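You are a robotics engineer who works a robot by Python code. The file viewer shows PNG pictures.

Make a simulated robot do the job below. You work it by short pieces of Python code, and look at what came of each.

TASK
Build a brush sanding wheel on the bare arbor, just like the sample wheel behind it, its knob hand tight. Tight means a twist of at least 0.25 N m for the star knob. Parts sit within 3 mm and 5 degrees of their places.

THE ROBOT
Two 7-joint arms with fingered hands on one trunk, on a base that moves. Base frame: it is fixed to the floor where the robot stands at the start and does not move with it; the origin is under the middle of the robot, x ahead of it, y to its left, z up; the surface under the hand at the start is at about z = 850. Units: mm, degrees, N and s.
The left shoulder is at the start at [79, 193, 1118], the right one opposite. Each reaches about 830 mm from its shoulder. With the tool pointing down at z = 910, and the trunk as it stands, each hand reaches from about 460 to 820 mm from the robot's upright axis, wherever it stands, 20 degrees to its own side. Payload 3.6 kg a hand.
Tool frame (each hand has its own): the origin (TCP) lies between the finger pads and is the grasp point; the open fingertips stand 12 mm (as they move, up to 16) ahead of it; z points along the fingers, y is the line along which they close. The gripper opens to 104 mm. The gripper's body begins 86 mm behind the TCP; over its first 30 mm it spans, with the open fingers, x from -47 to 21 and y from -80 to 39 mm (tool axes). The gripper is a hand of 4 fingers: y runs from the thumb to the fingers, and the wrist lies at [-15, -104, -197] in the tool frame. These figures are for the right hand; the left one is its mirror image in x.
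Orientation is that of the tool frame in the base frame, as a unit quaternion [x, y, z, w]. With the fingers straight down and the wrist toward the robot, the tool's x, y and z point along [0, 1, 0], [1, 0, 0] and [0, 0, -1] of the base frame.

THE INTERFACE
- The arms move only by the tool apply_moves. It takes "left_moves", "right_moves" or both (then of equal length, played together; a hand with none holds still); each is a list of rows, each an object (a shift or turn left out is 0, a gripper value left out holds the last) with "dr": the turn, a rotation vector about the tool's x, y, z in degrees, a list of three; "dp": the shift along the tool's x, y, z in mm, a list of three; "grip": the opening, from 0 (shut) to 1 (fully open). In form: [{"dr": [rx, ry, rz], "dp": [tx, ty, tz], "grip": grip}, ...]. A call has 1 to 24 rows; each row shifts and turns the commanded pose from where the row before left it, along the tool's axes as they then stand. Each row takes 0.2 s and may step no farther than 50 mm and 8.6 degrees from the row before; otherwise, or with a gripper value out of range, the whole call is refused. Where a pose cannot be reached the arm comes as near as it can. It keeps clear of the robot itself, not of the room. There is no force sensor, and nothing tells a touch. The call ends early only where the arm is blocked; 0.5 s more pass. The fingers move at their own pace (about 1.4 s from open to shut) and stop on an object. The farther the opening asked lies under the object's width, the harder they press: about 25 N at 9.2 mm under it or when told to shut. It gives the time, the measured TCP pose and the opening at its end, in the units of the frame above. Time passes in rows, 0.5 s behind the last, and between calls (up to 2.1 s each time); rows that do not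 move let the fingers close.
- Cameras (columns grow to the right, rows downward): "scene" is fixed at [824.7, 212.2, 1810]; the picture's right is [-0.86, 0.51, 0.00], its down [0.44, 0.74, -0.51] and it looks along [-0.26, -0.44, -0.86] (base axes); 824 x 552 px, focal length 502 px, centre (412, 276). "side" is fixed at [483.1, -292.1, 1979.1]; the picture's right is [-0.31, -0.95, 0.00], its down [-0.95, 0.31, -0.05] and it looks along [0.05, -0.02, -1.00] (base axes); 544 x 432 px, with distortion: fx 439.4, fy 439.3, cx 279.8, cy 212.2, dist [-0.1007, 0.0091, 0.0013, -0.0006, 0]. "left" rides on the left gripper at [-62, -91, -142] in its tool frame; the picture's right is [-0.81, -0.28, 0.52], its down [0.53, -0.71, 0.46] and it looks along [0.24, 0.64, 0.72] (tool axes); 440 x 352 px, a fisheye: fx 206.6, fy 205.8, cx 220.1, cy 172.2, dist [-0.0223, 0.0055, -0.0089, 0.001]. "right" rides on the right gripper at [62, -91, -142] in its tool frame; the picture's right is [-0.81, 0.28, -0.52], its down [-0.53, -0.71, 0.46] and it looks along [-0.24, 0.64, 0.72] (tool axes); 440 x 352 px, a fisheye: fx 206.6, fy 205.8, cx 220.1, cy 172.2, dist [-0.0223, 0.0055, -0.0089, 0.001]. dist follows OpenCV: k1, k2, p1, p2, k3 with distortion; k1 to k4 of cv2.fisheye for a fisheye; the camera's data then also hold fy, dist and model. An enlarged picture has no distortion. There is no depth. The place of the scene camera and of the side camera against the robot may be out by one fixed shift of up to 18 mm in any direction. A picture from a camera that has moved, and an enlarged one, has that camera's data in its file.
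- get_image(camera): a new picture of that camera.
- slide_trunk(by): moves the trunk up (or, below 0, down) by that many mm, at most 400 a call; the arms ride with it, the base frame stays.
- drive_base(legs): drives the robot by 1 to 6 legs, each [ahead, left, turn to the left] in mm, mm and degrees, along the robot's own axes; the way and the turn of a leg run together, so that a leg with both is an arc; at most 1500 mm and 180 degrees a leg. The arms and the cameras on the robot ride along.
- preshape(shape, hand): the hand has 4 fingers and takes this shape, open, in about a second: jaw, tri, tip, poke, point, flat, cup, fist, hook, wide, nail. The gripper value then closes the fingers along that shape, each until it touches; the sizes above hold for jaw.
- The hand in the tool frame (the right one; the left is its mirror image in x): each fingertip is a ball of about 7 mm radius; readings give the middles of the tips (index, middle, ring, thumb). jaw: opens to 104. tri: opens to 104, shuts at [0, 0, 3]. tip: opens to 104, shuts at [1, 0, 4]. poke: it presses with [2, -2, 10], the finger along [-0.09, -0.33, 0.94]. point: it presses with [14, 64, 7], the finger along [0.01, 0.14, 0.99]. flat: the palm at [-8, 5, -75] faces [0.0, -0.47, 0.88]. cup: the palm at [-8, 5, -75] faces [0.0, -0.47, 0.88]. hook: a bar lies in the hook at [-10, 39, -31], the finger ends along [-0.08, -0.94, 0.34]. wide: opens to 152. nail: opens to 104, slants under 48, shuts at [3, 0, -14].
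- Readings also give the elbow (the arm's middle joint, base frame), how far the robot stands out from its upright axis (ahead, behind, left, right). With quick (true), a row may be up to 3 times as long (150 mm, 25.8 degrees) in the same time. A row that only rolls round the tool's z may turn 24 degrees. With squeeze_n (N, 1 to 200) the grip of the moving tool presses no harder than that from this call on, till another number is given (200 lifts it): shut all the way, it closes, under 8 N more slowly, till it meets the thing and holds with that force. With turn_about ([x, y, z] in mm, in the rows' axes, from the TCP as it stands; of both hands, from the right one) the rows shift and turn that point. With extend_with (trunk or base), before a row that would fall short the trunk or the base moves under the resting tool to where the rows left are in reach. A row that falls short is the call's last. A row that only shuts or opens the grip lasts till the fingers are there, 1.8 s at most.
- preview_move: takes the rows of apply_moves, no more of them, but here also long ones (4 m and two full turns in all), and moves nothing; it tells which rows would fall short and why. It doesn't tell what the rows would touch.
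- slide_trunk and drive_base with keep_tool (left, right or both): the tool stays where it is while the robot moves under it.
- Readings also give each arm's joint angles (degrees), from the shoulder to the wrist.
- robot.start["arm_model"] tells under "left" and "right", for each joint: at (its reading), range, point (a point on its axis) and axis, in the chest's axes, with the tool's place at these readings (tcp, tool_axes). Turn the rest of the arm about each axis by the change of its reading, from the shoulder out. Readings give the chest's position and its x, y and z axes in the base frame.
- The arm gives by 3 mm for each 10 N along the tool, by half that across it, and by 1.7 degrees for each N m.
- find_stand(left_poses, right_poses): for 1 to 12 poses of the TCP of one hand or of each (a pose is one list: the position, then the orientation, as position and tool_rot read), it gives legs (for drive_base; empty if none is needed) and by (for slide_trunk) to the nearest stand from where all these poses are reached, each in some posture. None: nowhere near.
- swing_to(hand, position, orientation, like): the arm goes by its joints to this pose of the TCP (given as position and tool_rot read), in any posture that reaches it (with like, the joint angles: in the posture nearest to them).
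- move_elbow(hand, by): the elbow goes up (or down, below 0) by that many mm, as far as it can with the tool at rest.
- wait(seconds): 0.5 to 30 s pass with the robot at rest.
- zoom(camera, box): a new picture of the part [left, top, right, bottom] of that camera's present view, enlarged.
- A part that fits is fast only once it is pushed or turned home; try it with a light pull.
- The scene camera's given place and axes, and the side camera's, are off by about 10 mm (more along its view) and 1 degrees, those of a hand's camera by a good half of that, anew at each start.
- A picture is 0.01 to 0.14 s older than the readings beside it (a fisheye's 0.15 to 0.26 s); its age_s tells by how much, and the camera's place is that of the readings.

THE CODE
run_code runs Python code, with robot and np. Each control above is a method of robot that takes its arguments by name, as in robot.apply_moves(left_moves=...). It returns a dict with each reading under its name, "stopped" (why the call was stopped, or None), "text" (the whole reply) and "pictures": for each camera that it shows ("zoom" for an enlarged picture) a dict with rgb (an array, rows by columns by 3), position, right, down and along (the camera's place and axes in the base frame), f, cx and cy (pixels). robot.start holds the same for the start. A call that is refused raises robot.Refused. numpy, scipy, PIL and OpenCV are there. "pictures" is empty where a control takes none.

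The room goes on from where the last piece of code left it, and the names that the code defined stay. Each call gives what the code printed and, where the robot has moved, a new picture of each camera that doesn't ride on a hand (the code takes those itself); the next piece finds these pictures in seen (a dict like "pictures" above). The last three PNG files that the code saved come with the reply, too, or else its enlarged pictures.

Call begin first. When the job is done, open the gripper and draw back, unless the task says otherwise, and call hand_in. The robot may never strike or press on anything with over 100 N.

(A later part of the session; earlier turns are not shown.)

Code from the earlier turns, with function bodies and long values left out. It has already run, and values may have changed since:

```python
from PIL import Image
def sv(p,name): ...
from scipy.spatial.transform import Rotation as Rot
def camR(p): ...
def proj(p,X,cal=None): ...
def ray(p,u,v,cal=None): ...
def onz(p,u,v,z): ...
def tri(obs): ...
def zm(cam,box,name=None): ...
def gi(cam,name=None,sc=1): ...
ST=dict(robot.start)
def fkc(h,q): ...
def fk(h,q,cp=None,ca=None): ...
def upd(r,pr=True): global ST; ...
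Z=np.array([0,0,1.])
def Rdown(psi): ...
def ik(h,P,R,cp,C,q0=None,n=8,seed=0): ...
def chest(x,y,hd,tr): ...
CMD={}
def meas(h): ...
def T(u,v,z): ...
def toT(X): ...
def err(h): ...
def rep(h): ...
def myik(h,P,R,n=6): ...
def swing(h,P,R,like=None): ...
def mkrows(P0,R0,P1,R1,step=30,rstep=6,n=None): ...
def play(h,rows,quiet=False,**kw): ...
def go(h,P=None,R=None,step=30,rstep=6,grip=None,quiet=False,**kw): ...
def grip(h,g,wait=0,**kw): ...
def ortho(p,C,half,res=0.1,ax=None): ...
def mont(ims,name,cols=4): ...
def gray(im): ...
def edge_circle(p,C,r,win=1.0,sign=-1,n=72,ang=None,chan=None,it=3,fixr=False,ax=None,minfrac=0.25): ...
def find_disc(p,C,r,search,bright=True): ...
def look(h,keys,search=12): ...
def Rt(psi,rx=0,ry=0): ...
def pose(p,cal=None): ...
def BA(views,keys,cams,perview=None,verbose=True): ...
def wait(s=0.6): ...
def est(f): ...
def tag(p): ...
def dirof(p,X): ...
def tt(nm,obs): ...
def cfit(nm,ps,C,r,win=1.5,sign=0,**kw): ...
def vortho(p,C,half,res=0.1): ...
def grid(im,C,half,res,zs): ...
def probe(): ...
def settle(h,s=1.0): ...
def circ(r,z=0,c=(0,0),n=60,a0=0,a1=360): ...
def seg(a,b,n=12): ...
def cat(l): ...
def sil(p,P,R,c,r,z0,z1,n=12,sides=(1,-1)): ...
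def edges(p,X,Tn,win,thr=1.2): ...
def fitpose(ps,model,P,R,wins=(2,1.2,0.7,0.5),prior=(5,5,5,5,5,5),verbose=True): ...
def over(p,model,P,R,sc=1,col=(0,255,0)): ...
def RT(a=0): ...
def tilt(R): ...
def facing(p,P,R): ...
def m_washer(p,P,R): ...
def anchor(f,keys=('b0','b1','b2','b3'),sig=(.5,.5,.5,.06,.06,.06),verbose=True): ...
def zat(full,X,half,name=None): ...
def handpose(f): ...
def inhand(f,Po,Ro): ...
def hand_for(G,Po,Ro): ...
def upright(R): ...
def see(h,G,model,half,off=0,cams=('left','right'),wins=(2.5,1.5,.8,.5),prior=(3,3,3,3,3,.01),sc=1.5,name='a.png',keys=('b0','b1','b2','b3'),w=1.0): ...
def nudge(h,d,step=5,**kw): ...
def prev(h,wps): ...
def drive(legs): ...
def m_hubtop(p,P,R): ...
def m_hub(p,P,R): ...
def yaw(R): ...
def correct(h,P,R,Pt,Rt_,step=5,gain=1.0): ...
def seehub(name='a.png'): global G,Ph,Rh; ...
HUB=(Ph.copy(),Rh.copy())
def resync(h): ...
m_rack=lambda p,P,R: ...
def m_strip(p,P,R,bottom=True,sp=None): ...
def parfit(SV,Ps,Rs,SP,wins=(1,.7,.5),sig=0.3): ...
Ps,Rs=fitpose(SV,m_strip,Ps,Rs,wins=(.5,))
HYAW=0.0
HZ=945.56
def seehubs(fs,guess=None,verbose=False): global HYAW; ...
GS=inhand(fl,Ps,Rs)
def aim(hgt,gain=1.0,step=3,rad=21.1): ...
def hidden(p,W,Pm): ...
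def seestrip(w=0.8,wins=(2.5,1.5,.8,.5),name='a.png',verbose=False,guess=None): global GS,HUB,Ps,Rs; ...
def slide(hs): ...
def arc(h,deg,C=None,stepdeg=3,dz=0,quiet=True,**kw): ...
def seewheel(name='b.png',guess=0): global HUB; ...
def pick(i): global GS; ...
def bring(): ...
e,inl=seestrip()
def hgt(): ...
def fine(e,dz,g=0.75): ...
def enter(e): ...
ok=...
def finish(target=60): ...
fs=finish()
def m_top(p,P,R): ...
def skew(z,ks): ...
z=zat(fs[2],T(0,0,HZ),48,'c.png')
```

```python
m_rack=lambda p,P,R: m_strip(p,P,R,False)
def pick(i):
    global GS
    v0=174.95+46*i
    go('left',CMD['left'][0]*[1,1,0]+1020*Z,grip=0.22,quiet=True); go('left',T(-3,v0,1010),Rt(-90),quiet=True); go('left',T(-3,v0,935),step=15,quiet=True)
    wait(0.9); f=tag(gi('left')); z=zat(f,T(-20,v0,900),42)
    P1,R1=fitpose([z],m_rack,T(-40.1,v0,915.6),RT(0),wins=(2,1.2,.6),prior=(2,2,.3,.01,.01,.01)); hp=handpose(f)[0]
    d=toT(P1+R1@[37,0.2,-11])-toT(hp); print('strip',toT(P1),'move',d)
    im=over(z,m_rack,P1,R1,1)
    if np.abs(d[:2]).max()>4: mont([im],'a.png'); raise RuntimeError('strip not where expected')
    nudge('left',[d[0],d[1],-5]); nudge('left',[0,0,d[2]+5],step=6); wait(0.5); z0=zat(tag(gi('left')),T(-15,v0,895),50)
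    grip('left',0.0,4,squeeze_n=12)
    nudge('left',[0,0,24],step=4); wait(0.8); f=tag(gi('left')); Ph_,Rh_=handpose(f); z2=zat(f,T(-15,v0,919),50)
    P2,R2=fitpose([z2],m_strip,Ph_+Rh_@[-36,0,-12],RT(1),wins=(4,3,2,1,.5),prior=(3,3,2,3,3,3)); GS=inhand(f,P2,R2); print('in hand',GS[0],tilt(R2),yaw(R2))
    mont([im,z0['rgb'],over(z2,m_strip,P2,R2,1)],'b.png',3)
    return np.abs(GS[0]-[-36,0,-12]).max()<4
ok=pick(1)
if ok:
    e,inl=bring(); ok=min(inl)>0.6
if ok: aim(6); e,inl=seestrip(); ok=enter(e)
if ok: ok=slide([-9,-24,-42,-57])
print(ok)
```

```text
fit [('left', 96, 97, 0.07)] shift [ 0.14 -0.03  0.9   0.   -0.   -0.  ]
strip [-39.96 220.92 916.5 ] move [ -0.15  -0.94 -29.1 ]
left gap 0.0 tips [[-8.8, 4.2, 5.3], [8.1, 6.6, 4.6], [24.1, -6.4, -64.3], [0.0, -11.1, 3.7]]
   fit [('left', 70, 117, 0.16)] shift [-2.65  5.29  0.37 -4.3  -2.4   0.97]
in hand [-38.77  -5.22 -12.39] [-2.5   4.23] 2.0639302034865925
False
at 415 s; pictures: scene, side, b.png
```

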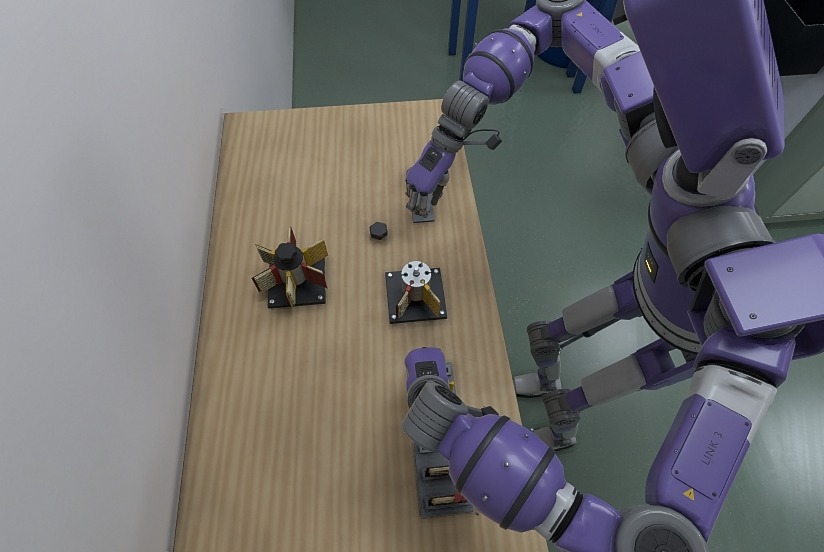

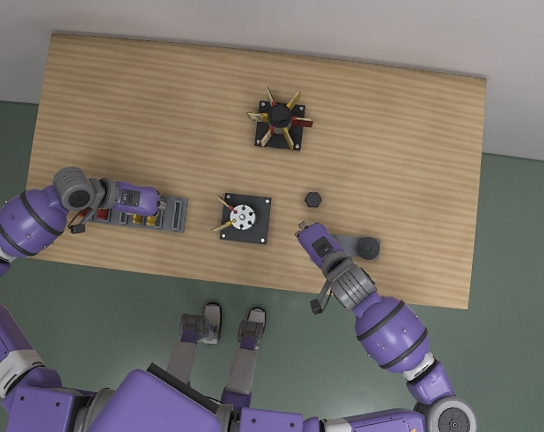

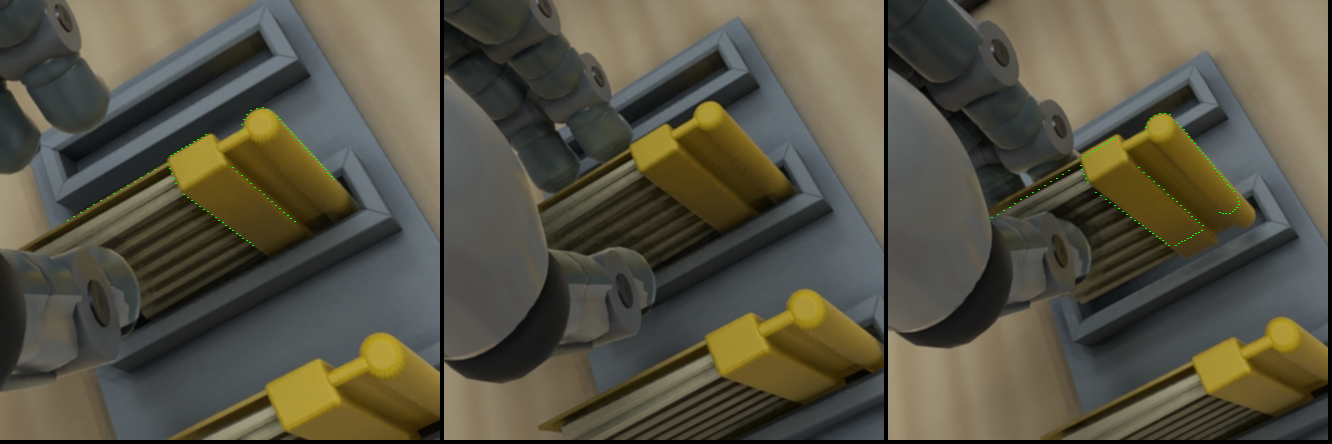

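```python
def score(zs,mod,P,R):
    s=[]
    for z in zs:
        M,Tn=mod(z,P,R); q,nn,sc,ok=edges(z,M@R.T+P,Tn@R.T,.5); r=((proj(z,M@R.T+P)-q)*nn).sum(1)/sc; s.append(float((ok&(np.abs(r)<.25)).mean()))
    return np.mean(s)
def regrab(name='c.png'):
    global GS
    wait(0.6); f=tag(gi('left')); Ph_,Rh_=handpose(f); z2=zat(f,Ph_+Rh_@[-23,0,18],50); best=None
    for dy in(-4,-1,2):
        for tl in(-4,0,4):
            R0=Rh_@np.diag([1,-1,-1.])@Rot.from_euler('x',tl,degrees=True).as_matrix()
            P2,R2=fitpose([z2],m_strip,Ph_+Rh_@[-37,dy,-12.5],R0,wins=(3,2,1,.5),prior=(2,3,1,3,2,3),verbose=False); s=score([z2],m_strip,P2,R2)
            if best is None or s>best[0]: best=(s,P2,R2)
    s,P2,R2=best; GS=inhand(f,P2,R2); print('in hand',GS[0],tilt(R2),round(yaw(R2),1),'score',round(s,2)); Image.fromarray(over(z2,m_strip,P2,R2,1.2)).save(name); return s
def bring():
    go('left',CMD['left'][0]*[1,1,0]+1030*Z,step=20,quiet=True)
    Pm,Rm=HUB; P,R=hand_for(GS,Pm+Rm@[21.1,0,0]+(59.6+35)*Z,Rm); go('left',P,R,step=25,quiet=True)
    wait(1.5); regrab(); P,R=hand_for(GS,Pm+Rm@[21.1,0,0]+(59.6+13)*Z,Rm); go('left',P,R,step=8,quiet=True)
    return seestrip(wins=(3,2,1,.5))
ok=regrab()>0.7
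if ok:
    e,inl=bring(); ok=min(inl)>0.6
if ok: aim(6); e,inl=seestrip(); ok=enter(e)
if ok: ok=slide([-9,-24,-42,-56.5])
print(ok)
```

```text
in hand [-38.3   -4.38 -11.79] [-0.26 -2.17] -3.1 score 0.92
in hand [-38.11  -5.14  -9.98] [-0.64  0.53] -1.5 score 0.94
t423.6 hub -0.27 | over 12.89 e [-0.92  0.21] tilt [ 0.5  -0.05] dyaw -0.36 | G [-38.06  -4.88  -9.97] gap 0.0 inl [0.82, 1.0, 0.95] h-c [-0.76  0.02 -0.31]
t425.3 hub -0.28 | over 5.15 e [-0.33  1.41] tilt [-0.35  0.64] dyaw -0.70 | G [-38.4   -5.77  -8.62] gap 0.0 inl [0.85, 1.0, 0.98] h-c [-1.11  1.34  0.24]
t427.0 hub -0.26 | over 3.13 e [ 0.4  -1.96] tilt [ 0.11 -0.48] dyaw 2.79 | G [-37.72  -3.04  -9.88] gap 0.0 inl [0.99, 0.97, 0.98] h-c [-1.13  0.57 -0.14]
t428.5 hub -0.24 | over 2.69 e [0.63 0.93] tilt [0.28 0.05] dyaw -1.73 | G [-37.45  -3.84  -9.86] gap 0.0 inl [0.98, 0.99, 0.89] h-c [-0.47  0.68  0.3 ]
t429.8 hub -0.27 | over 2.06 e [-0.51  0.13] tilt [0.21 0.16] dyaw -0.36 | G [-37.42  -3.82  -9.47] gap 0.0 inl [0.88, 0.96, 0.91] h-c [-0.93  0.84  0.07]
t431.4 hub -0.19 | over -0.31 e [-0.65  1.12] tilt [0.27 1.12] dyaw -2.74 | G [-37.4   -5.8   -8.97] gap 0.0 inl [0.87, 1.0, 0.8] h-c [-1.4   1.14 -0.15]
t433.0 hub -0.12 | over 3.45 e [-0.33  0.65] tilt [ 0.16 -1.33] dyaw -0.09 | G [-37.71  -6.08  -9.76] gap 0.0 inl [0.91, 0.98, 0.89] h-c [-1.26  0.46 -0.09]
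t434.4 hub -0.14 | over 1.90 e [0.21 0.63] tilt [-0.08 -0.17] dyaw -0.02 | G [-37.7   -6.02  -9.79] gap 0.0 inl [0.91, 0.97, 0.98] h-c [-1.29  0.78 -0.61]
t435.6 hub -0.15 | over 1.32 e [ 0.85 -0.58] tilt [0.45 0.43] dyaw 0.58 | G [-37.42  -5.95 -10.9 ] gap 0.0 inl [0.97, 0.96, 0.93] h-c [-0.38  0.63 -0.87]
t436.9 hub -0.15 | over 0.26 e [-0.1  -0.32] tilt [0.51 0.36] dyaw 0.64 | G [-37.39  -5.75 -10.67] gap 0.0 inl [0.93, 0.96, 0.98] h-c [-0.65  0.73 -0.9 ]
t438.5 hub -0.09 | over -2.05 e [0.45 0.17] tilt [0.24 0.58] dyaw 1.36 | G [-37.24  -5.05  -9.53] gap 0.0 inl [0.87, 0.98, 0.84] h-c [-0.8   1.95  0.48]
t440.4 hub -0.31 | over -9.74 e [-0.29 -0.28] tilt [-0.05  0.11] dyaw 0.59 | G [-37.48  -5.61 -10.39] gap 0.0 inl [0.93, 0.98, 1.0] h-c [-1.    0.96 -1.21]
t442.4 hub -0.76 | over -24.11 e [0.28 0.04] tilt [0.22 0.75] dyaw 0.01 | G [-37.13  -5.82 -10.18] gap 0.0 inl [0.93, 0.97, 1.0] h-c [-0.89  0.76 -1.04]
t444.8 hub -0.79 | over -41.61 e [0.42 0.27] tilt [0.23 0.25] dyaw -0.00 | G [-37.02  -5.55  -9.36] gap 0.0 inl [0.84, 0.99, 0.95] h-c [-0.56  1.36  0.07]
t446.9 hub -0.93 | over -56.98 e [ 0.08 -0.05] tilt [0.11 0.2 ] dyaw 0.05 | G [-37.07  -5.78  -9.9 ] gap 0.0 inl [0.9, 0.99, 0.98] h-c [-0.55  1.01 -1.  ]
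True
at 447 s; pictures: scene, side, c.png, a.png
```

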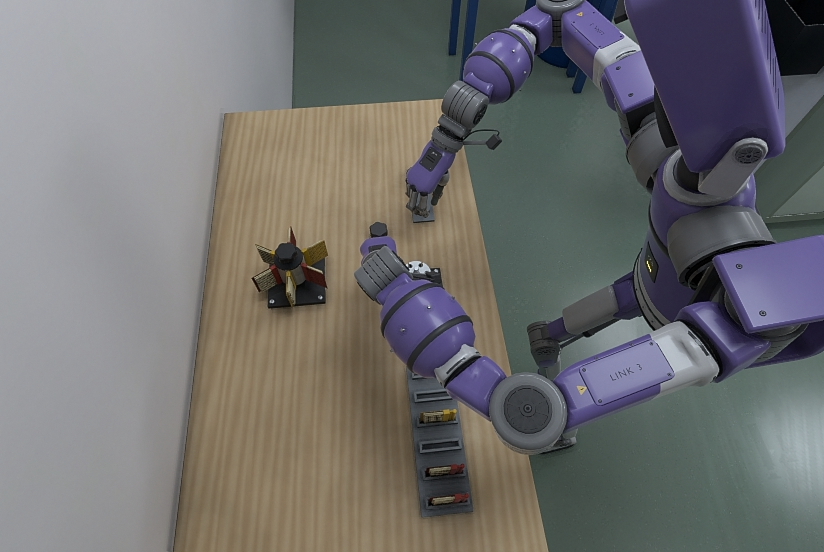

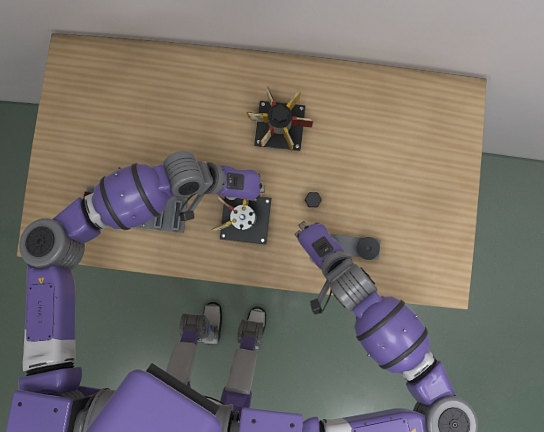

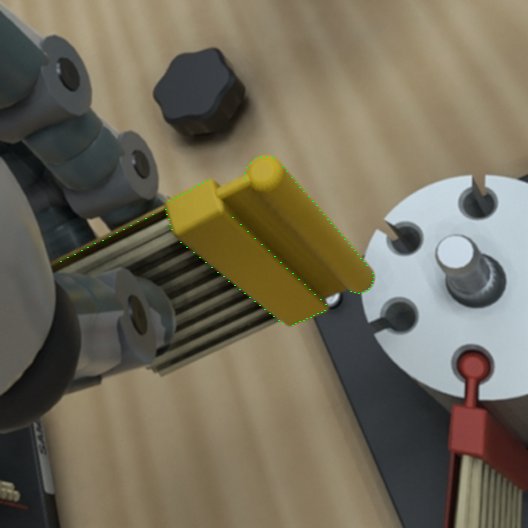

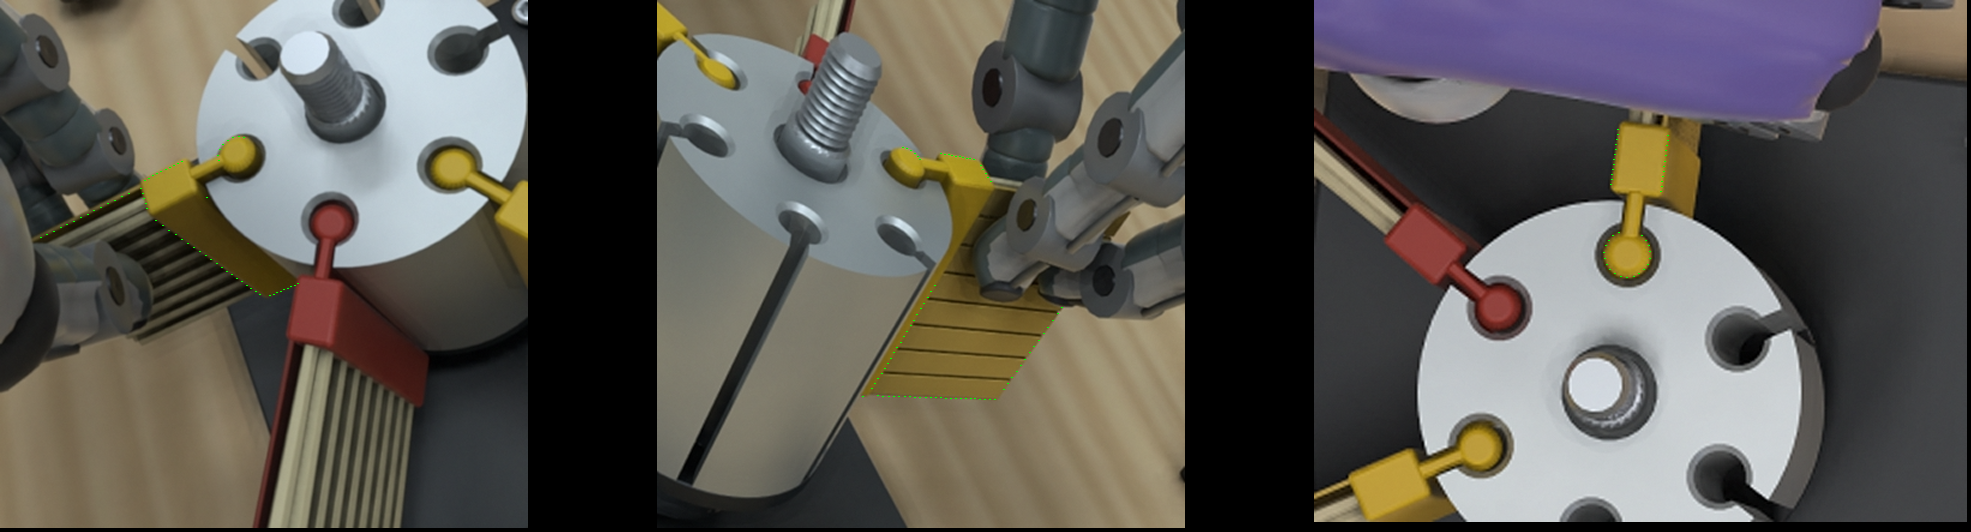

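```python
def m_top(p,P,R,paper=True):
    l=[circ(3.45,-.9,n=16,a0=30,a1=345),seg([10.3,3.85,-.5],[19.2,3.85,-.5],12),seg([10.3,-3.85,-.5],[19.2,-3.85,-.5],12),seg([20,-3,-.5],[20,3,-.5],6)]
    return cat(l)
def finish(target=60):
    if abs(target-HYAW)>2:
        arc('left',target-HYAW+3,stepdeg=2.5); seestrip(guess=target)
    for k in range(2):
        dy=skew(zat(gi('side'),T(0,0,HZ),48),[0])[0]; print('skew',dy)
        if k and abs(dy)<2: break
        arc('left',-0.8*dy-1e-3,C=Ps*[1,1,0],stepdeg=1.5,dz=min(0,-(Ps[2]-HZ)+0.2)); seestrip()
    grip('left',0.22,2); go('left',CMD['left'][0]+70*Z,step=12,quiet=True)
    return seewheel(guess=HYAW-60*round(HYAW/60))
fs=finish(); z=zat(fs[2],T(0,0,HZ),48,'c.png'); print(skew(z,[1,2,3]))
```

```text
t453.6 hub 56.57 | over -56.62 e [ 0.33 -1.58] tilt [-0.24 -0.07] dyaw 11.72 | G [-39.27  -3.58  -9.92] gap 0.0 inl [0.75, 0.59, 0.5] h-c [ 0.5   1.7  -0.55]
skew 7.2
t455.5 hub 57.07 | over -59.69 e [ 0.37 -1.93] tilt [ 0.56 -0.37] dyaw 6.20 | G [-39.21  -3.1   -9.59] gap 0.0 inl [0.78, 0.57, 0.46] h-c [ 0.18  1.77 -0.54]
skew 1.2
left gap 22.3 tips [[-9.2, 18.7, 4.0], [9.5, 18.0, 3.5], [25.3, -7.2, -55.4], [0.6, -19.3, 3.0]]
hub [ -0.33  -0.1  945.56] yaw -2.85
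[3.8, -3.4, -2.3]
at 460 s; pictures: scene, side, a.png, b.png, c.png
```

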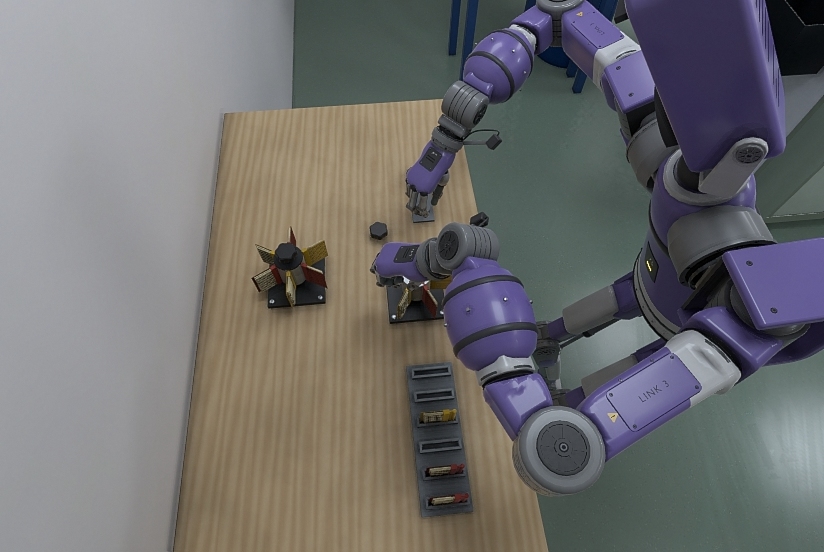

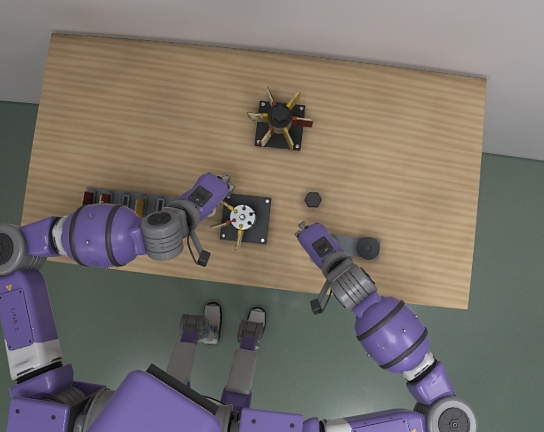

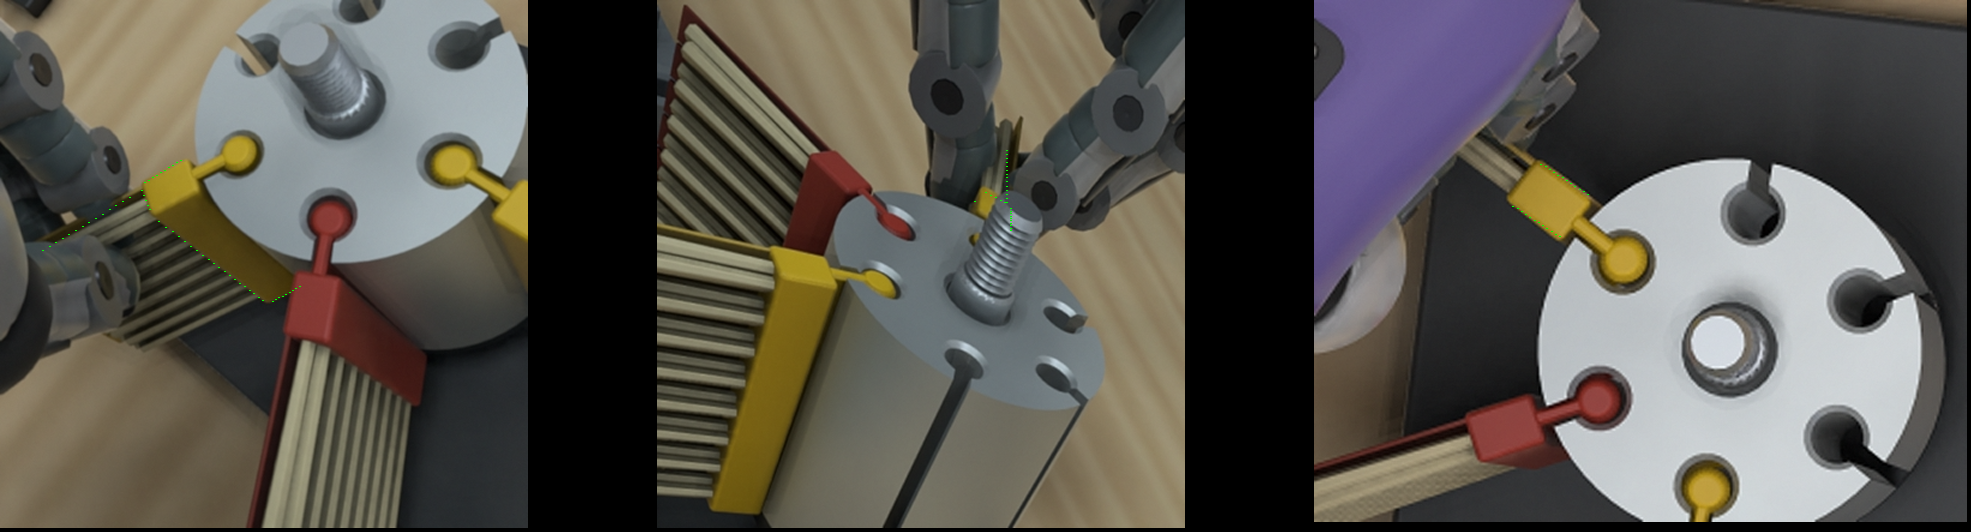

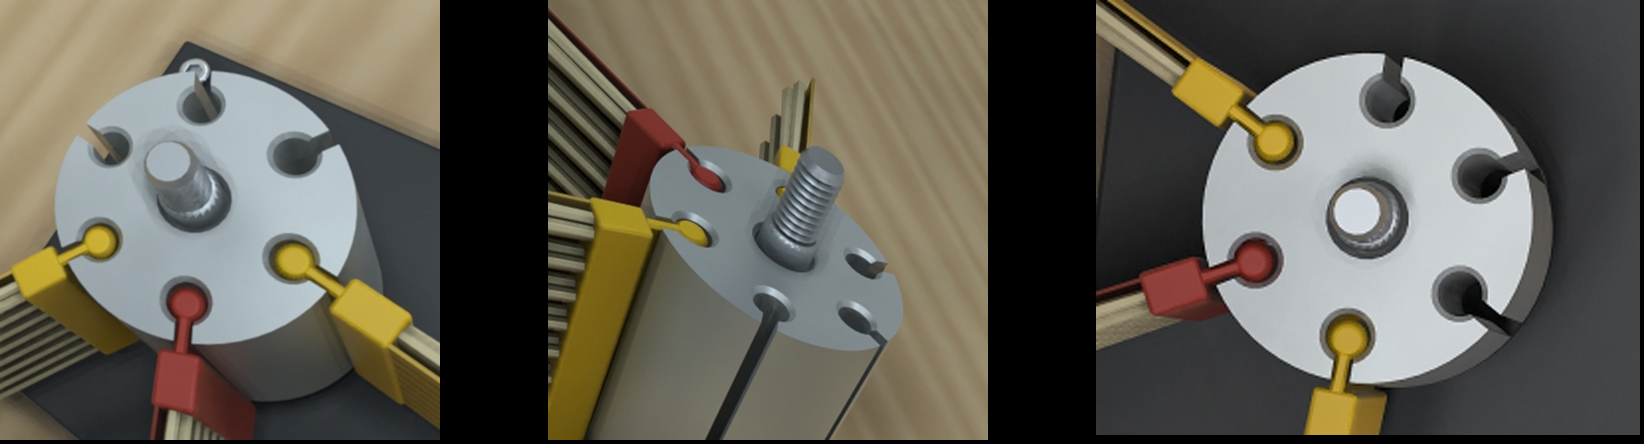

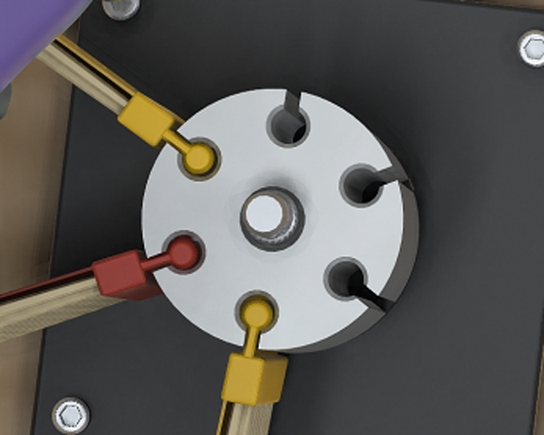

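```python
def pick(i,sq=22):
    global GS
    v0=174.95+46*i
    go('left',CMD['left'][0]*[1,1,0]+1020*Z,grip=0.22,quiet=True); go('left',T(-3,v0,1010),Rt(-90),quiet=True); go('left',T(-3,v0,935),step=15,quiet=True)
    wait(0.9); f=tag(gi('left')); z=zat(f,T(-20,v0,900),42)
    P1,R1=fitpose([z],m_rack,T(-40.1,v0,915.6),RT(0),wins=(2,1.2,.6),prior=(2,2,.3,.01,.01,.01)); hp=handpose(f)[0]
    d=toT(P1+R1@[37,0.2,-11])-toT(hp); print('strip',toT(P1),'move',d)
    im=over(z,m_rack,P1,R1,1)
    if np.abs(d[:2]).max()>4: mont([im],'a.png'); raise RuntimeError('strip not where expected')
    nudge('left',[d[0],d[1],-5]); nudge('left',[0,0,d[2]+5],step=6); wait(0.5); z0=zat(tag(gi('left')),T(-15,v0,895),50)
    grip('left',0.0,4,squeeze_n=sq)
    nudge('left',[0,0,24],step=4); mont([im,z0['rgb']],'b.png',3)
    return regrab()>0.7
def insert(i,sq=22):
    ok=pick(i,sq)
    if ok:
        e,inl=bring(); ok=min(inl)>0.6
    if ok: aim(6); e,inl=seestrip(); ok=enter(e)
    if ok: ok=slide([-9,-24,-42,-56.5])
    print(ok); return ok
ok=insert(4)
```

```text
fit [('left', 69, 97, 0.11)] shift [ 0.28 -0.46  0.58  0.   -0.    0.  ]
strip [-39.82 358.49 916.18] move [ -1.95  -2.28 -30.11]
left gap 1.5 tips [[-6.7, 7.5, 4.6], [5.3, 7.2, 3.3], [24.8, -5.3, -63.7], [-1.0, -9.8, 2.6]]
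in hand [-36.74  -1.41 -12.58] [ 1.22 -3.12] -1.5 score 0.91
in hand [-36.93   0.12 -11.22] [-1.48  0.39] 1.5 score 0.76
t481.8 hub -2.86 | over 13.79 e [-0.38  1.79] tilt [ 0.56 -1.28] dyaw -1.33 | G [-36.57   0.9  -11.24] gap 1.6 inl [0.81, 0.88, 0.55] h-c [0.01 1.47 0.68]
False
at 482 s; pictures: scene, side, b.png, c.png, a.png
```

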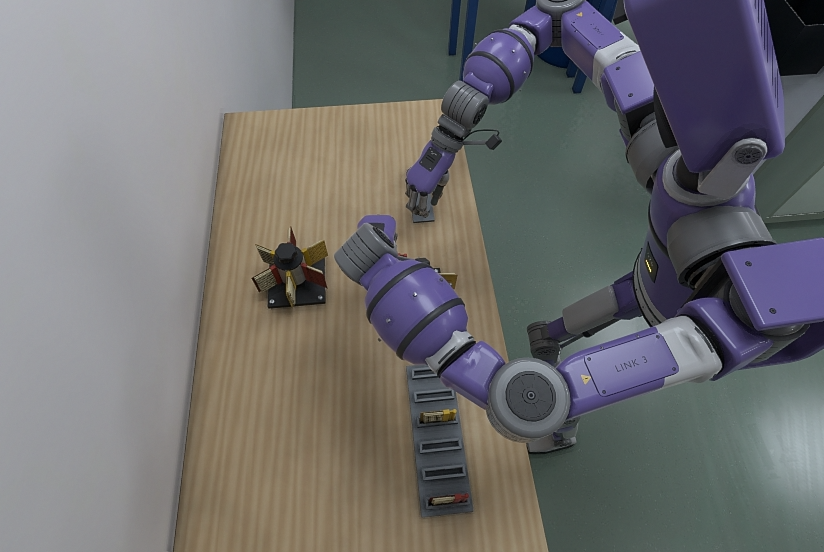

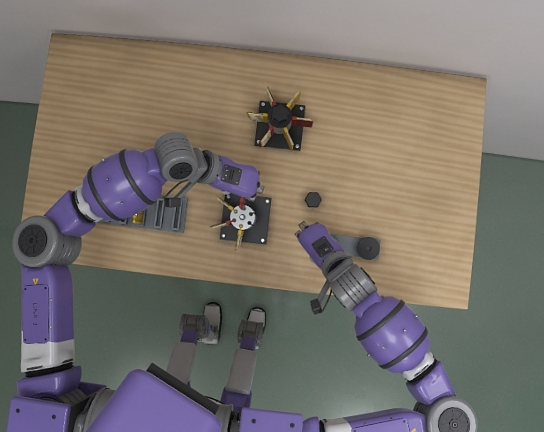

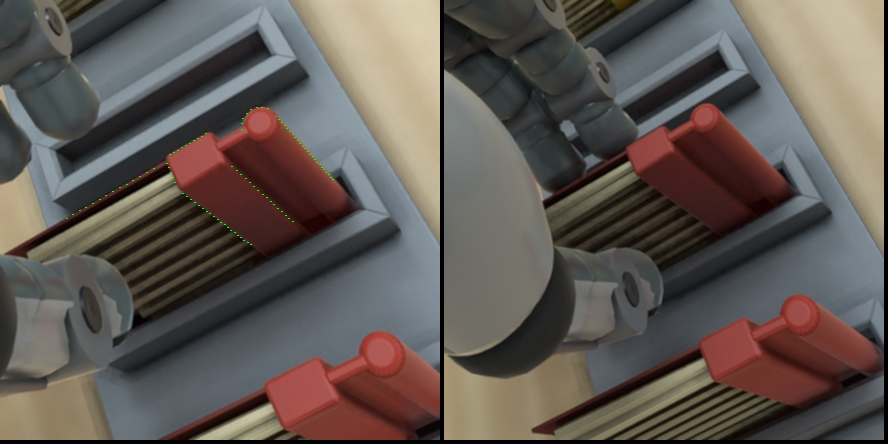

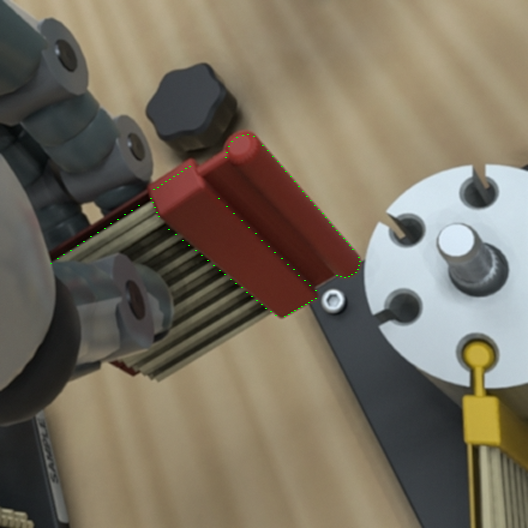

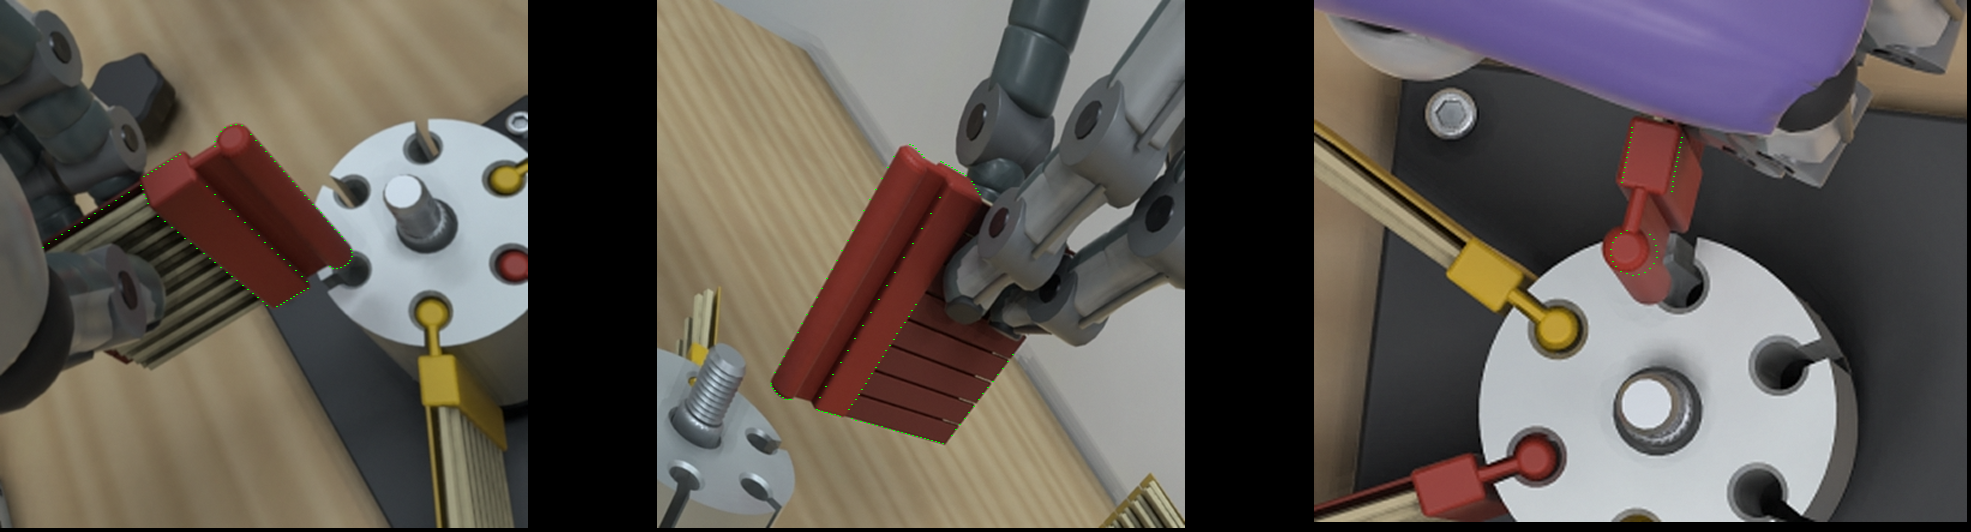

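```python
def look2(**kw):
    for k in range(3):
        e,inl=seestrip(**kw)
        if min(inl)>0.65: break
    return e,inl
e,inl=look2(wins=(3,2,1,.5)); ok=min(inl)>0.6
if ok: aim(6); e,inl=look2(); ok=enter(e)
if ok: ok=slide([-9,-24,-42,-56.5])
print(ok)
```

```text
t482.6 hub -2.84 | over 14.54 e [-1.1   3.12] tilt [ 1.68 -1.07] dyaw -3.98 | G [-36.25  -0.63 -12.14] gap 1.6 inl [0.89, 0.99, 0.98] h-c [0.03 1.49 0.62]
t484.5 hub -2.86 | over 5.88 e [0.23 0.2 ] tilt [-0.07 -0.28] dyaw -0.48 | G [-36.18  -0.45 -11.75] gap 1.6 inl [0.85, 1.0, 0.95] h-c [-0.18  1.3   0.89]
t486.0 hub -2.86 | over 1.87 e [1.27 0.01] tilt [-1.25 -0.51] dyaw 0.27 | G [-36.3   -0.15 -11.22] gap 1.2 inl [0.91, 1.0, 0.98] h-c [-0.2   1.34  1.11]
t487.6 hub -2.84 | over -0.37 e [ 0.02 -0.45] tilt [-1.34 -0.42] dyaw 0.84 | G [-36.33   0.17 -11.27] gap 1.2 inl [0.91, 0.99, 0.98] h-c [-0.55  1.43  0.11]
t489.0 hub -2.86 | over 3.26 e [ 0.09 -0.74] tilt [ 0.   -0.02] dyaw 0.16 | G [-36.35   0.36 -10.73] gap 2.1 inl [0.76, 0.99, 0.93] h-c [-0.55  0.77  1.41]
t490.3 hub -2.85 | over 2.46 e [ 0.45 -1.81] tilt [0.53 0.53] dyaw 2.96 | G [-35.6    2.42 -10.48] gap 1.8 inl [0.72, 0.98, 0.84] h-c [-0.4   1.8   1.76]
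t492.0 hub -2.84 | over 2.49 e [-0.33  0.12] tilt [-0.01  0.07] dyaw -0.41 | G [-35.47   1.59 -11.4 ] gap 1.8 inl [0.9, 0.99, 0.86] h-c [-0.88  1.27  0.98]
t493.5 hub -2.85 | over 0.26 e [0.81 0.6 ] tilt [-0.07 -0.16] dyaw -1.02 | G [-35.4    1.15 -11.97] gap 1.8 inl [0.84, 0.99, 0.95] h-c [-0.22  1.05  0.2 ]
t494.7 hub -2.86 | over 0.43 e [-0.3  -0.28] tilt [ 0.01 -0.25] dyaw -0.95 | G [-35.4    1.4  -11.34] gap 1.8 inl [0.85, 0.96, 0.95] h-c [-0.58  0.88  0.97]
t496.4 hub -3.32 | over 0.10 e [-0.57  2.35] tilt [2.76 0.44] dyaw -3.41 | G [-32.76  -1.15 -13.91] gap 2.5 inl [0.81, 0.99, 0.5] h-c [-0.6   1.43  0.85]
did not enter
t497.9 hub -3.67 | over 1.21 e [ 1.21 -0.5 ] tilt [0.38 1.4 ] dyaw -0.81 | G [-33.56  -0.09 -12.09] gap 2.3 inl [0.85, 0.99, 0.77] h-c [-0.66  0.59  0.35]
t499.2 hub -3.68 | over 4.54 e [-1.54  3.98] tilt [ 5.65 -2.59] dyaw -3.07 | G [-29.65  -0.57 -13.48] gap 0.3 inl [0.5, 0.58, 0.39] h-c [-0.1   1.66  0.84]
bad fit
False
at 499 s; pictures: scene, side, a.png
```

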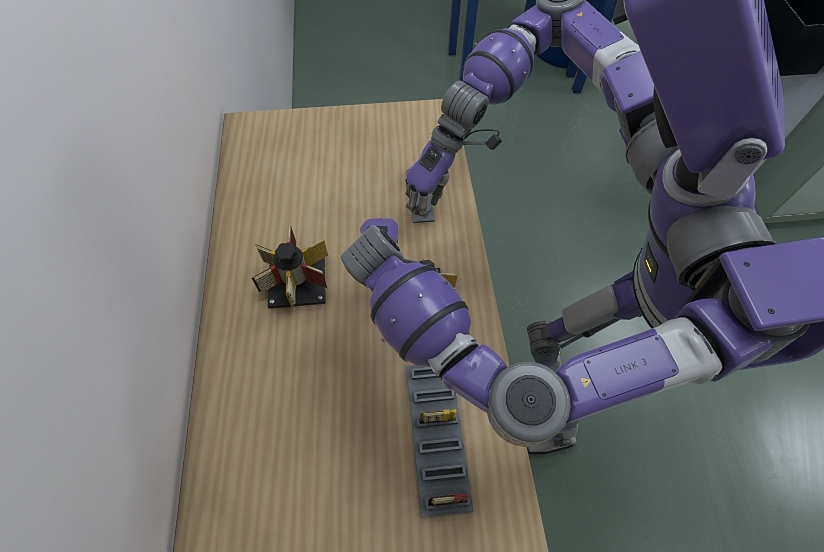

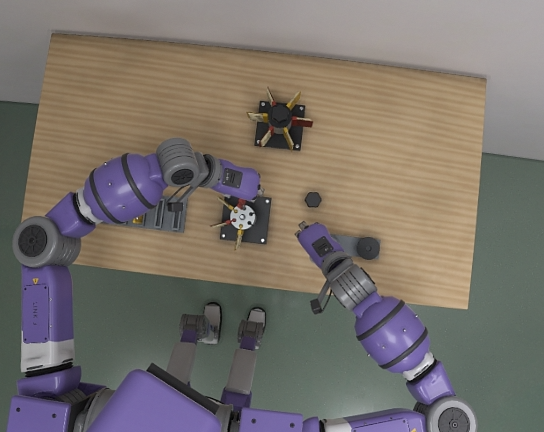

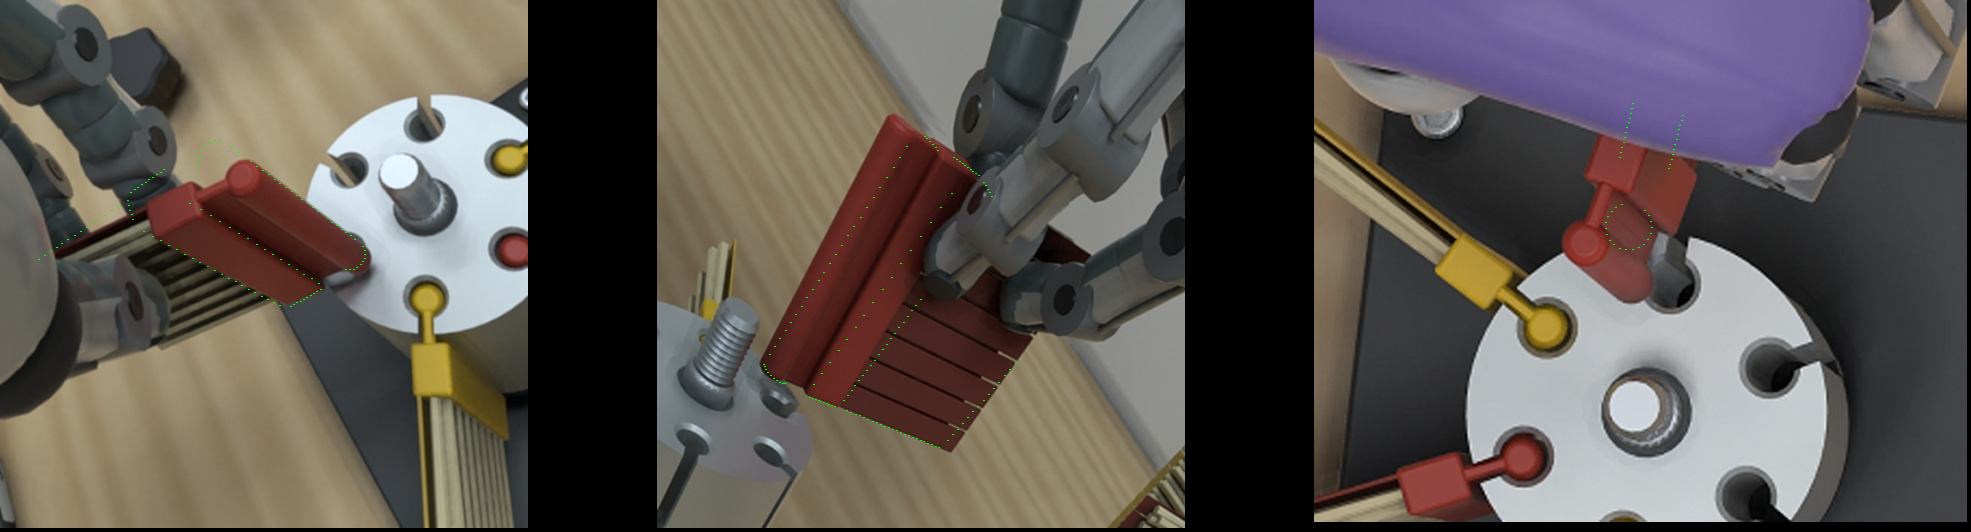

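```python
print(ST['left_fingertips'])
nudge('left',[0,0,8],step=4,squeeze_n=9); 
for k in range(3):
    wait(1.5); print(ST['left_finger_gap'],ST['left_fingertips'])
def multi(starts=None):
    global GS,Ps,Rs
    fs=[anchor(tag(gi('left')),('b1','b2','b3'),verbose=False),anchor(tag(gi('right')),('b0','b1','b2'),verbose=False),gi('side')]
    Ph_,Rh_=handpose(fs[0]); P0=Ph_+Rh_@GS[0]; R0=Rh_@GS[1]
    zs=[zat(fs[0],P0+R0@[13,0,-30],52),zat(fs[1],P0+R0@[23,0,-30],52),zat(fs[2],P0+R0@[0,0,-20],40)]
    best=None; rs=np.random.RandomState(1)
    for k in range(24):
        Pk=Ph_+Rh_@(np.array([-34,-2,-13])+rs.uniform(-1,1,3)*[3,5,2]); Rk=Rh_@np.diag([1,-1,-1.])@Rot.from_rotvec(np.radians(rs.uniform(-1,1,3)*[6,4,7])).as_matrix()
        P,R=fitpose(zs,m_strip,Pk,Rk,wins=(4,3,2,1,.5),prior=(5,5,5,5,5,5),verbose=False); s=score(zs,m_strip,P,R)
        if best is None or s>best[0]: best=(s,P,R)
        if s>0.85: break
    s,Ps,Rs=best; GS=inhand(fs[0],Ps,Rs); print('score',round(s,2),'tries',k+1,GS[0],tilt(Rs),yaw(Rs))
    mont([over(z,m_strip,Ps,Rs,1.2) for z in zs],'a.png',3); return s
multi()
```

```text
[[-7.4, 3.7, 2.8], [5.7, 7.0, 3.3], [25.1, -4.1, -65.7], [2.2, -10.1, 3.5]]
2.0 [[-7.4, 7.4, 4.5], [7.7, 6.6, 3.0], [25.1, -4.1, -65.7], [1.2, -10.0, 3.3]]
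1.9 [[-7.4, 7.4, 4.5], [7.7, 6.6, 3.0], [25.1, -4.1, -65.7], [0.5, -10.5, 3.6]]
3.1 [[-7.9, 8.0, 3.7], [7.8, 7.1, 4.2], [25.1, -4.1, -65.7], [0.5, -10.5, 3.6]]
score 0.91 tries 1 [-33.86   2.23 -12.52] [2.05 0.37] -0.3973488846803244
at 505 s; pictures: scene, side, a.png
```

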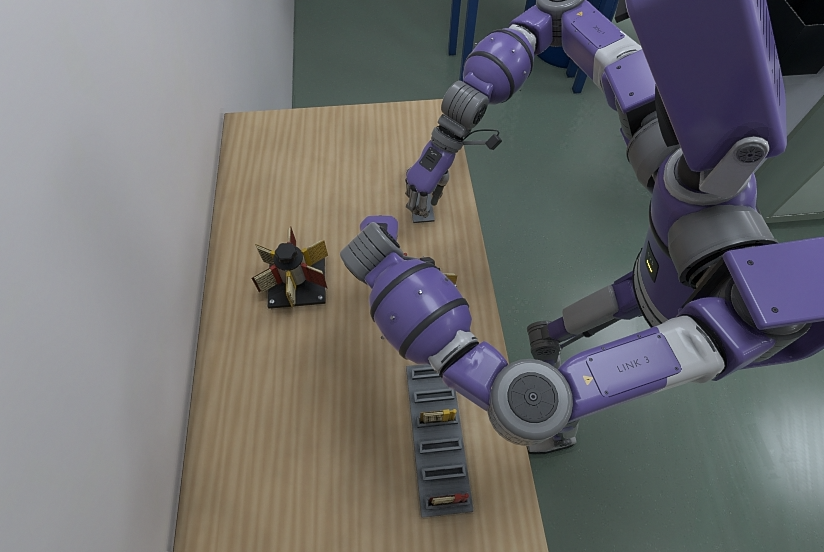

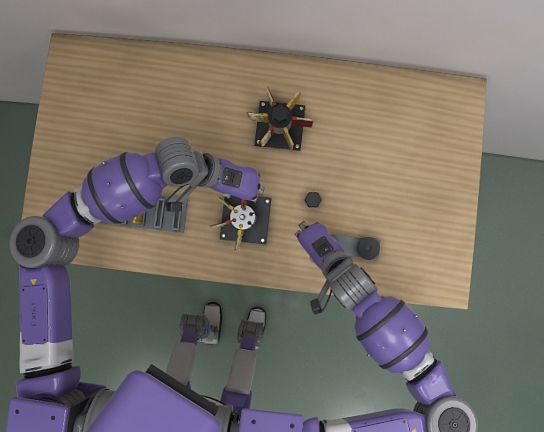

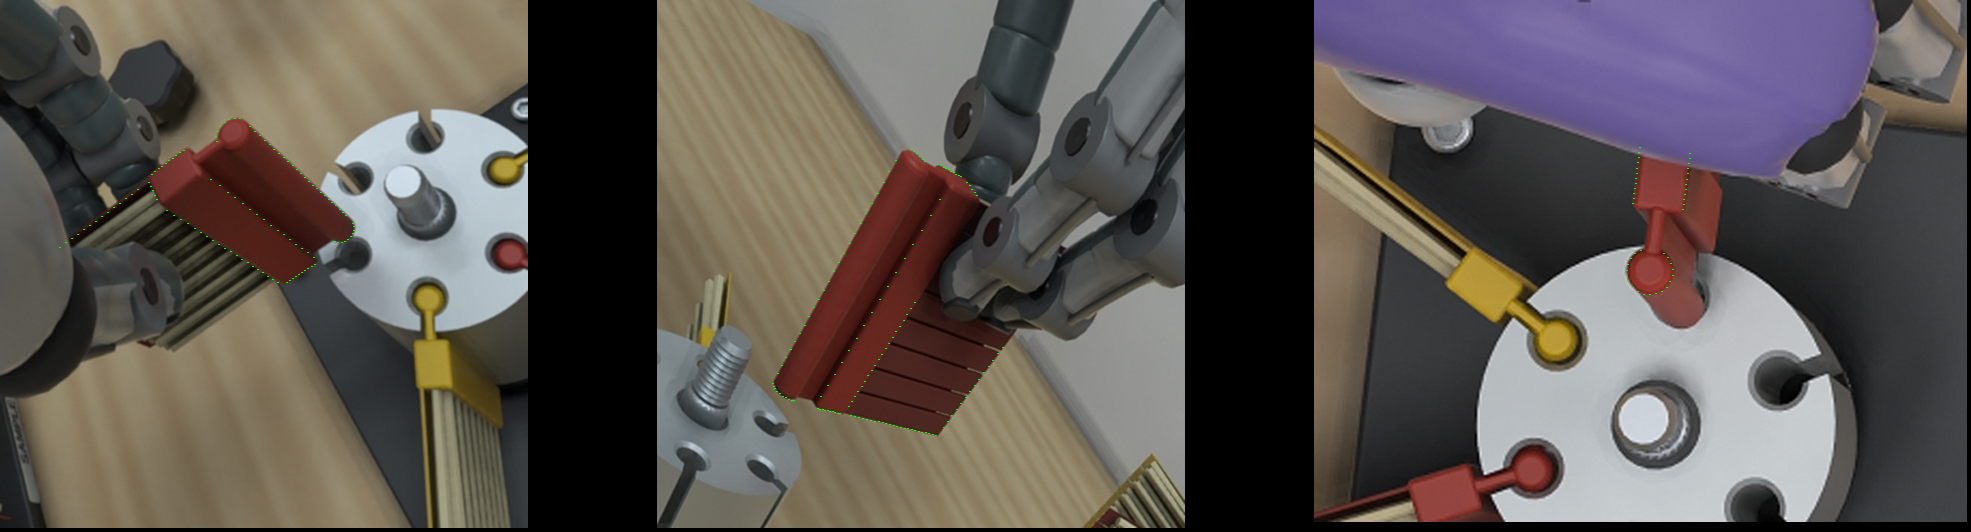

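```python
e,inl=look2(w=2.0); g0=GS[0].copy(); e,inl=look2(w=2.0); print(GS[0]-g0)
ok=min(inl)>0.6
if ok: aim(6); e,inl=look2(); ok=enter(e)
if ok: ok=slide([-9,-24,-42,-56.5])
print(ok)
```

```text
t506.6 hub -3.69 | over 10.98 e [-2.01 -1.66] tilt [2.04 0.1 ] dyaw 3.30 | G [-33.96   2.37 -12.34] gap 3.1 inl [0.87, 1.0, 0.89] h-c [-0.29  1.47  0.34]
t508.6 hub -3.70 | over 10.78 e [-2.2  -1.29] tilt [1.73 0.15] dyaw 2.67 | G [-34.49   1.79 -12.4 ] gap 3.0 inl [0.87, 0.99, 0.86] h-c [-0.3   1.32  0.11]
[-0.53 -0.57 -0.05]
t510.2 hub -3.68 | over 5.82 e [-0.38  0.04] tilt [-0.48 -1.34] dyaw 0.98 | G [-34.94   3.08 -11.91] gap 3.6 inl [0.88, 0.99, 0.8] h-c [-0.51  1.28  0.4 ]
t511.6 hub -3.71 | over 3.08 e [0.65 1.04] tilt [-0.36 -0.65] dyaw -0.43 | G [-35.15   2.65 -12.04] gap 2.0 inl [0.9, 0.97, 0.75] h-c [-0.07  1.18 -0.53]
t513.1 hub -3.70 | over 0.76 e [0.65 0.92] tilt [-0.35 -0.64] dyaw -0.39 | G [-35.16   2.66 -12.02] gap 2.0 inl [0.87, 0.99, 0.82] h-c [ 0.43  1.79 -0.27]
t514.5 hub -3.68 | over 0.75 e [-0.31 -0.9 ] tilt [-0.34 -0.72] dyaw -0.40 | G [-35.1    2.89 -11.57] gap 2.0 inl [0.88, 0.99, 0.82] h-c [-0.13  1.07  0.16]
t515.6 hub -3.69 | over 0.72 e [-0.32  0.28] tilt [-0.29 -0.87] dyaw -0.33 | G [-35.2    2.94 -11.57] gap 2.0 inl [0.78, 0.99, 0.82] h-c [-0.29  1.34  0.1 ]
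t517.4 hub -3.71 | over -2.13 e [-0.29  0.03] tilt [-0.3  -0.66] dyaw -0.46 | G [-35.13   2.9  -11.51] gap 2.0 inl [0.87, 1.0, 0.73] h-c [-0.5   1.38  0.35]
t519.3 hub -3.52 | over -9.15 e [-0.22  0.13] tilt [-0.    0.21] dyaw -1.89 | G [-34.88   1.66 -12.37] gap 1.2 inl [0.76, 0.99, 0.82] h-c [-1.32  0.7  -0.49]
t521.3 hub -3.47 | over -23.45 e [ 0.3  -0.24] tilt [0.26 0.31] dyaw -0.55 | G [-34.85   1.8  -12.01] gap 1.2 inl [0.87, 0.99, 0.84] h-c [-1.03  0.41  0.38]
   hub views differ [array([  0.74,   0.36, 945.56]), array([ -0.14,  -0.42, 945.56]), array([  0.13,  -0.14, 945.56])] [np.float64(-3.5524603598156634), np.float64(-3.542501527911869), np.float64(-3.5948861951729594)]
t523.8 hub -3.55 | over -41.37 e [ 0.36 -0.3 ] tilt [ 0.23 -0.68] dyaw 0.49 | G [-35.22   1.83 -12.66] gap 2.2 inl [0.79, 0.98, 0.77] h-c [-0.08  0.01  0.27]
t526.1 hub -3.21 | over -56.89 e [ 0.58 -0.02] tilt [-0.05  0.15] dyaw -0.65 | G [-35.     1.7  -12.22] gap 1.8 inl [0.8, 0.99, 0.8] h-c [0.2  0.03 0.53]
True
at 526 s; pictures: scene, side, a.png
```

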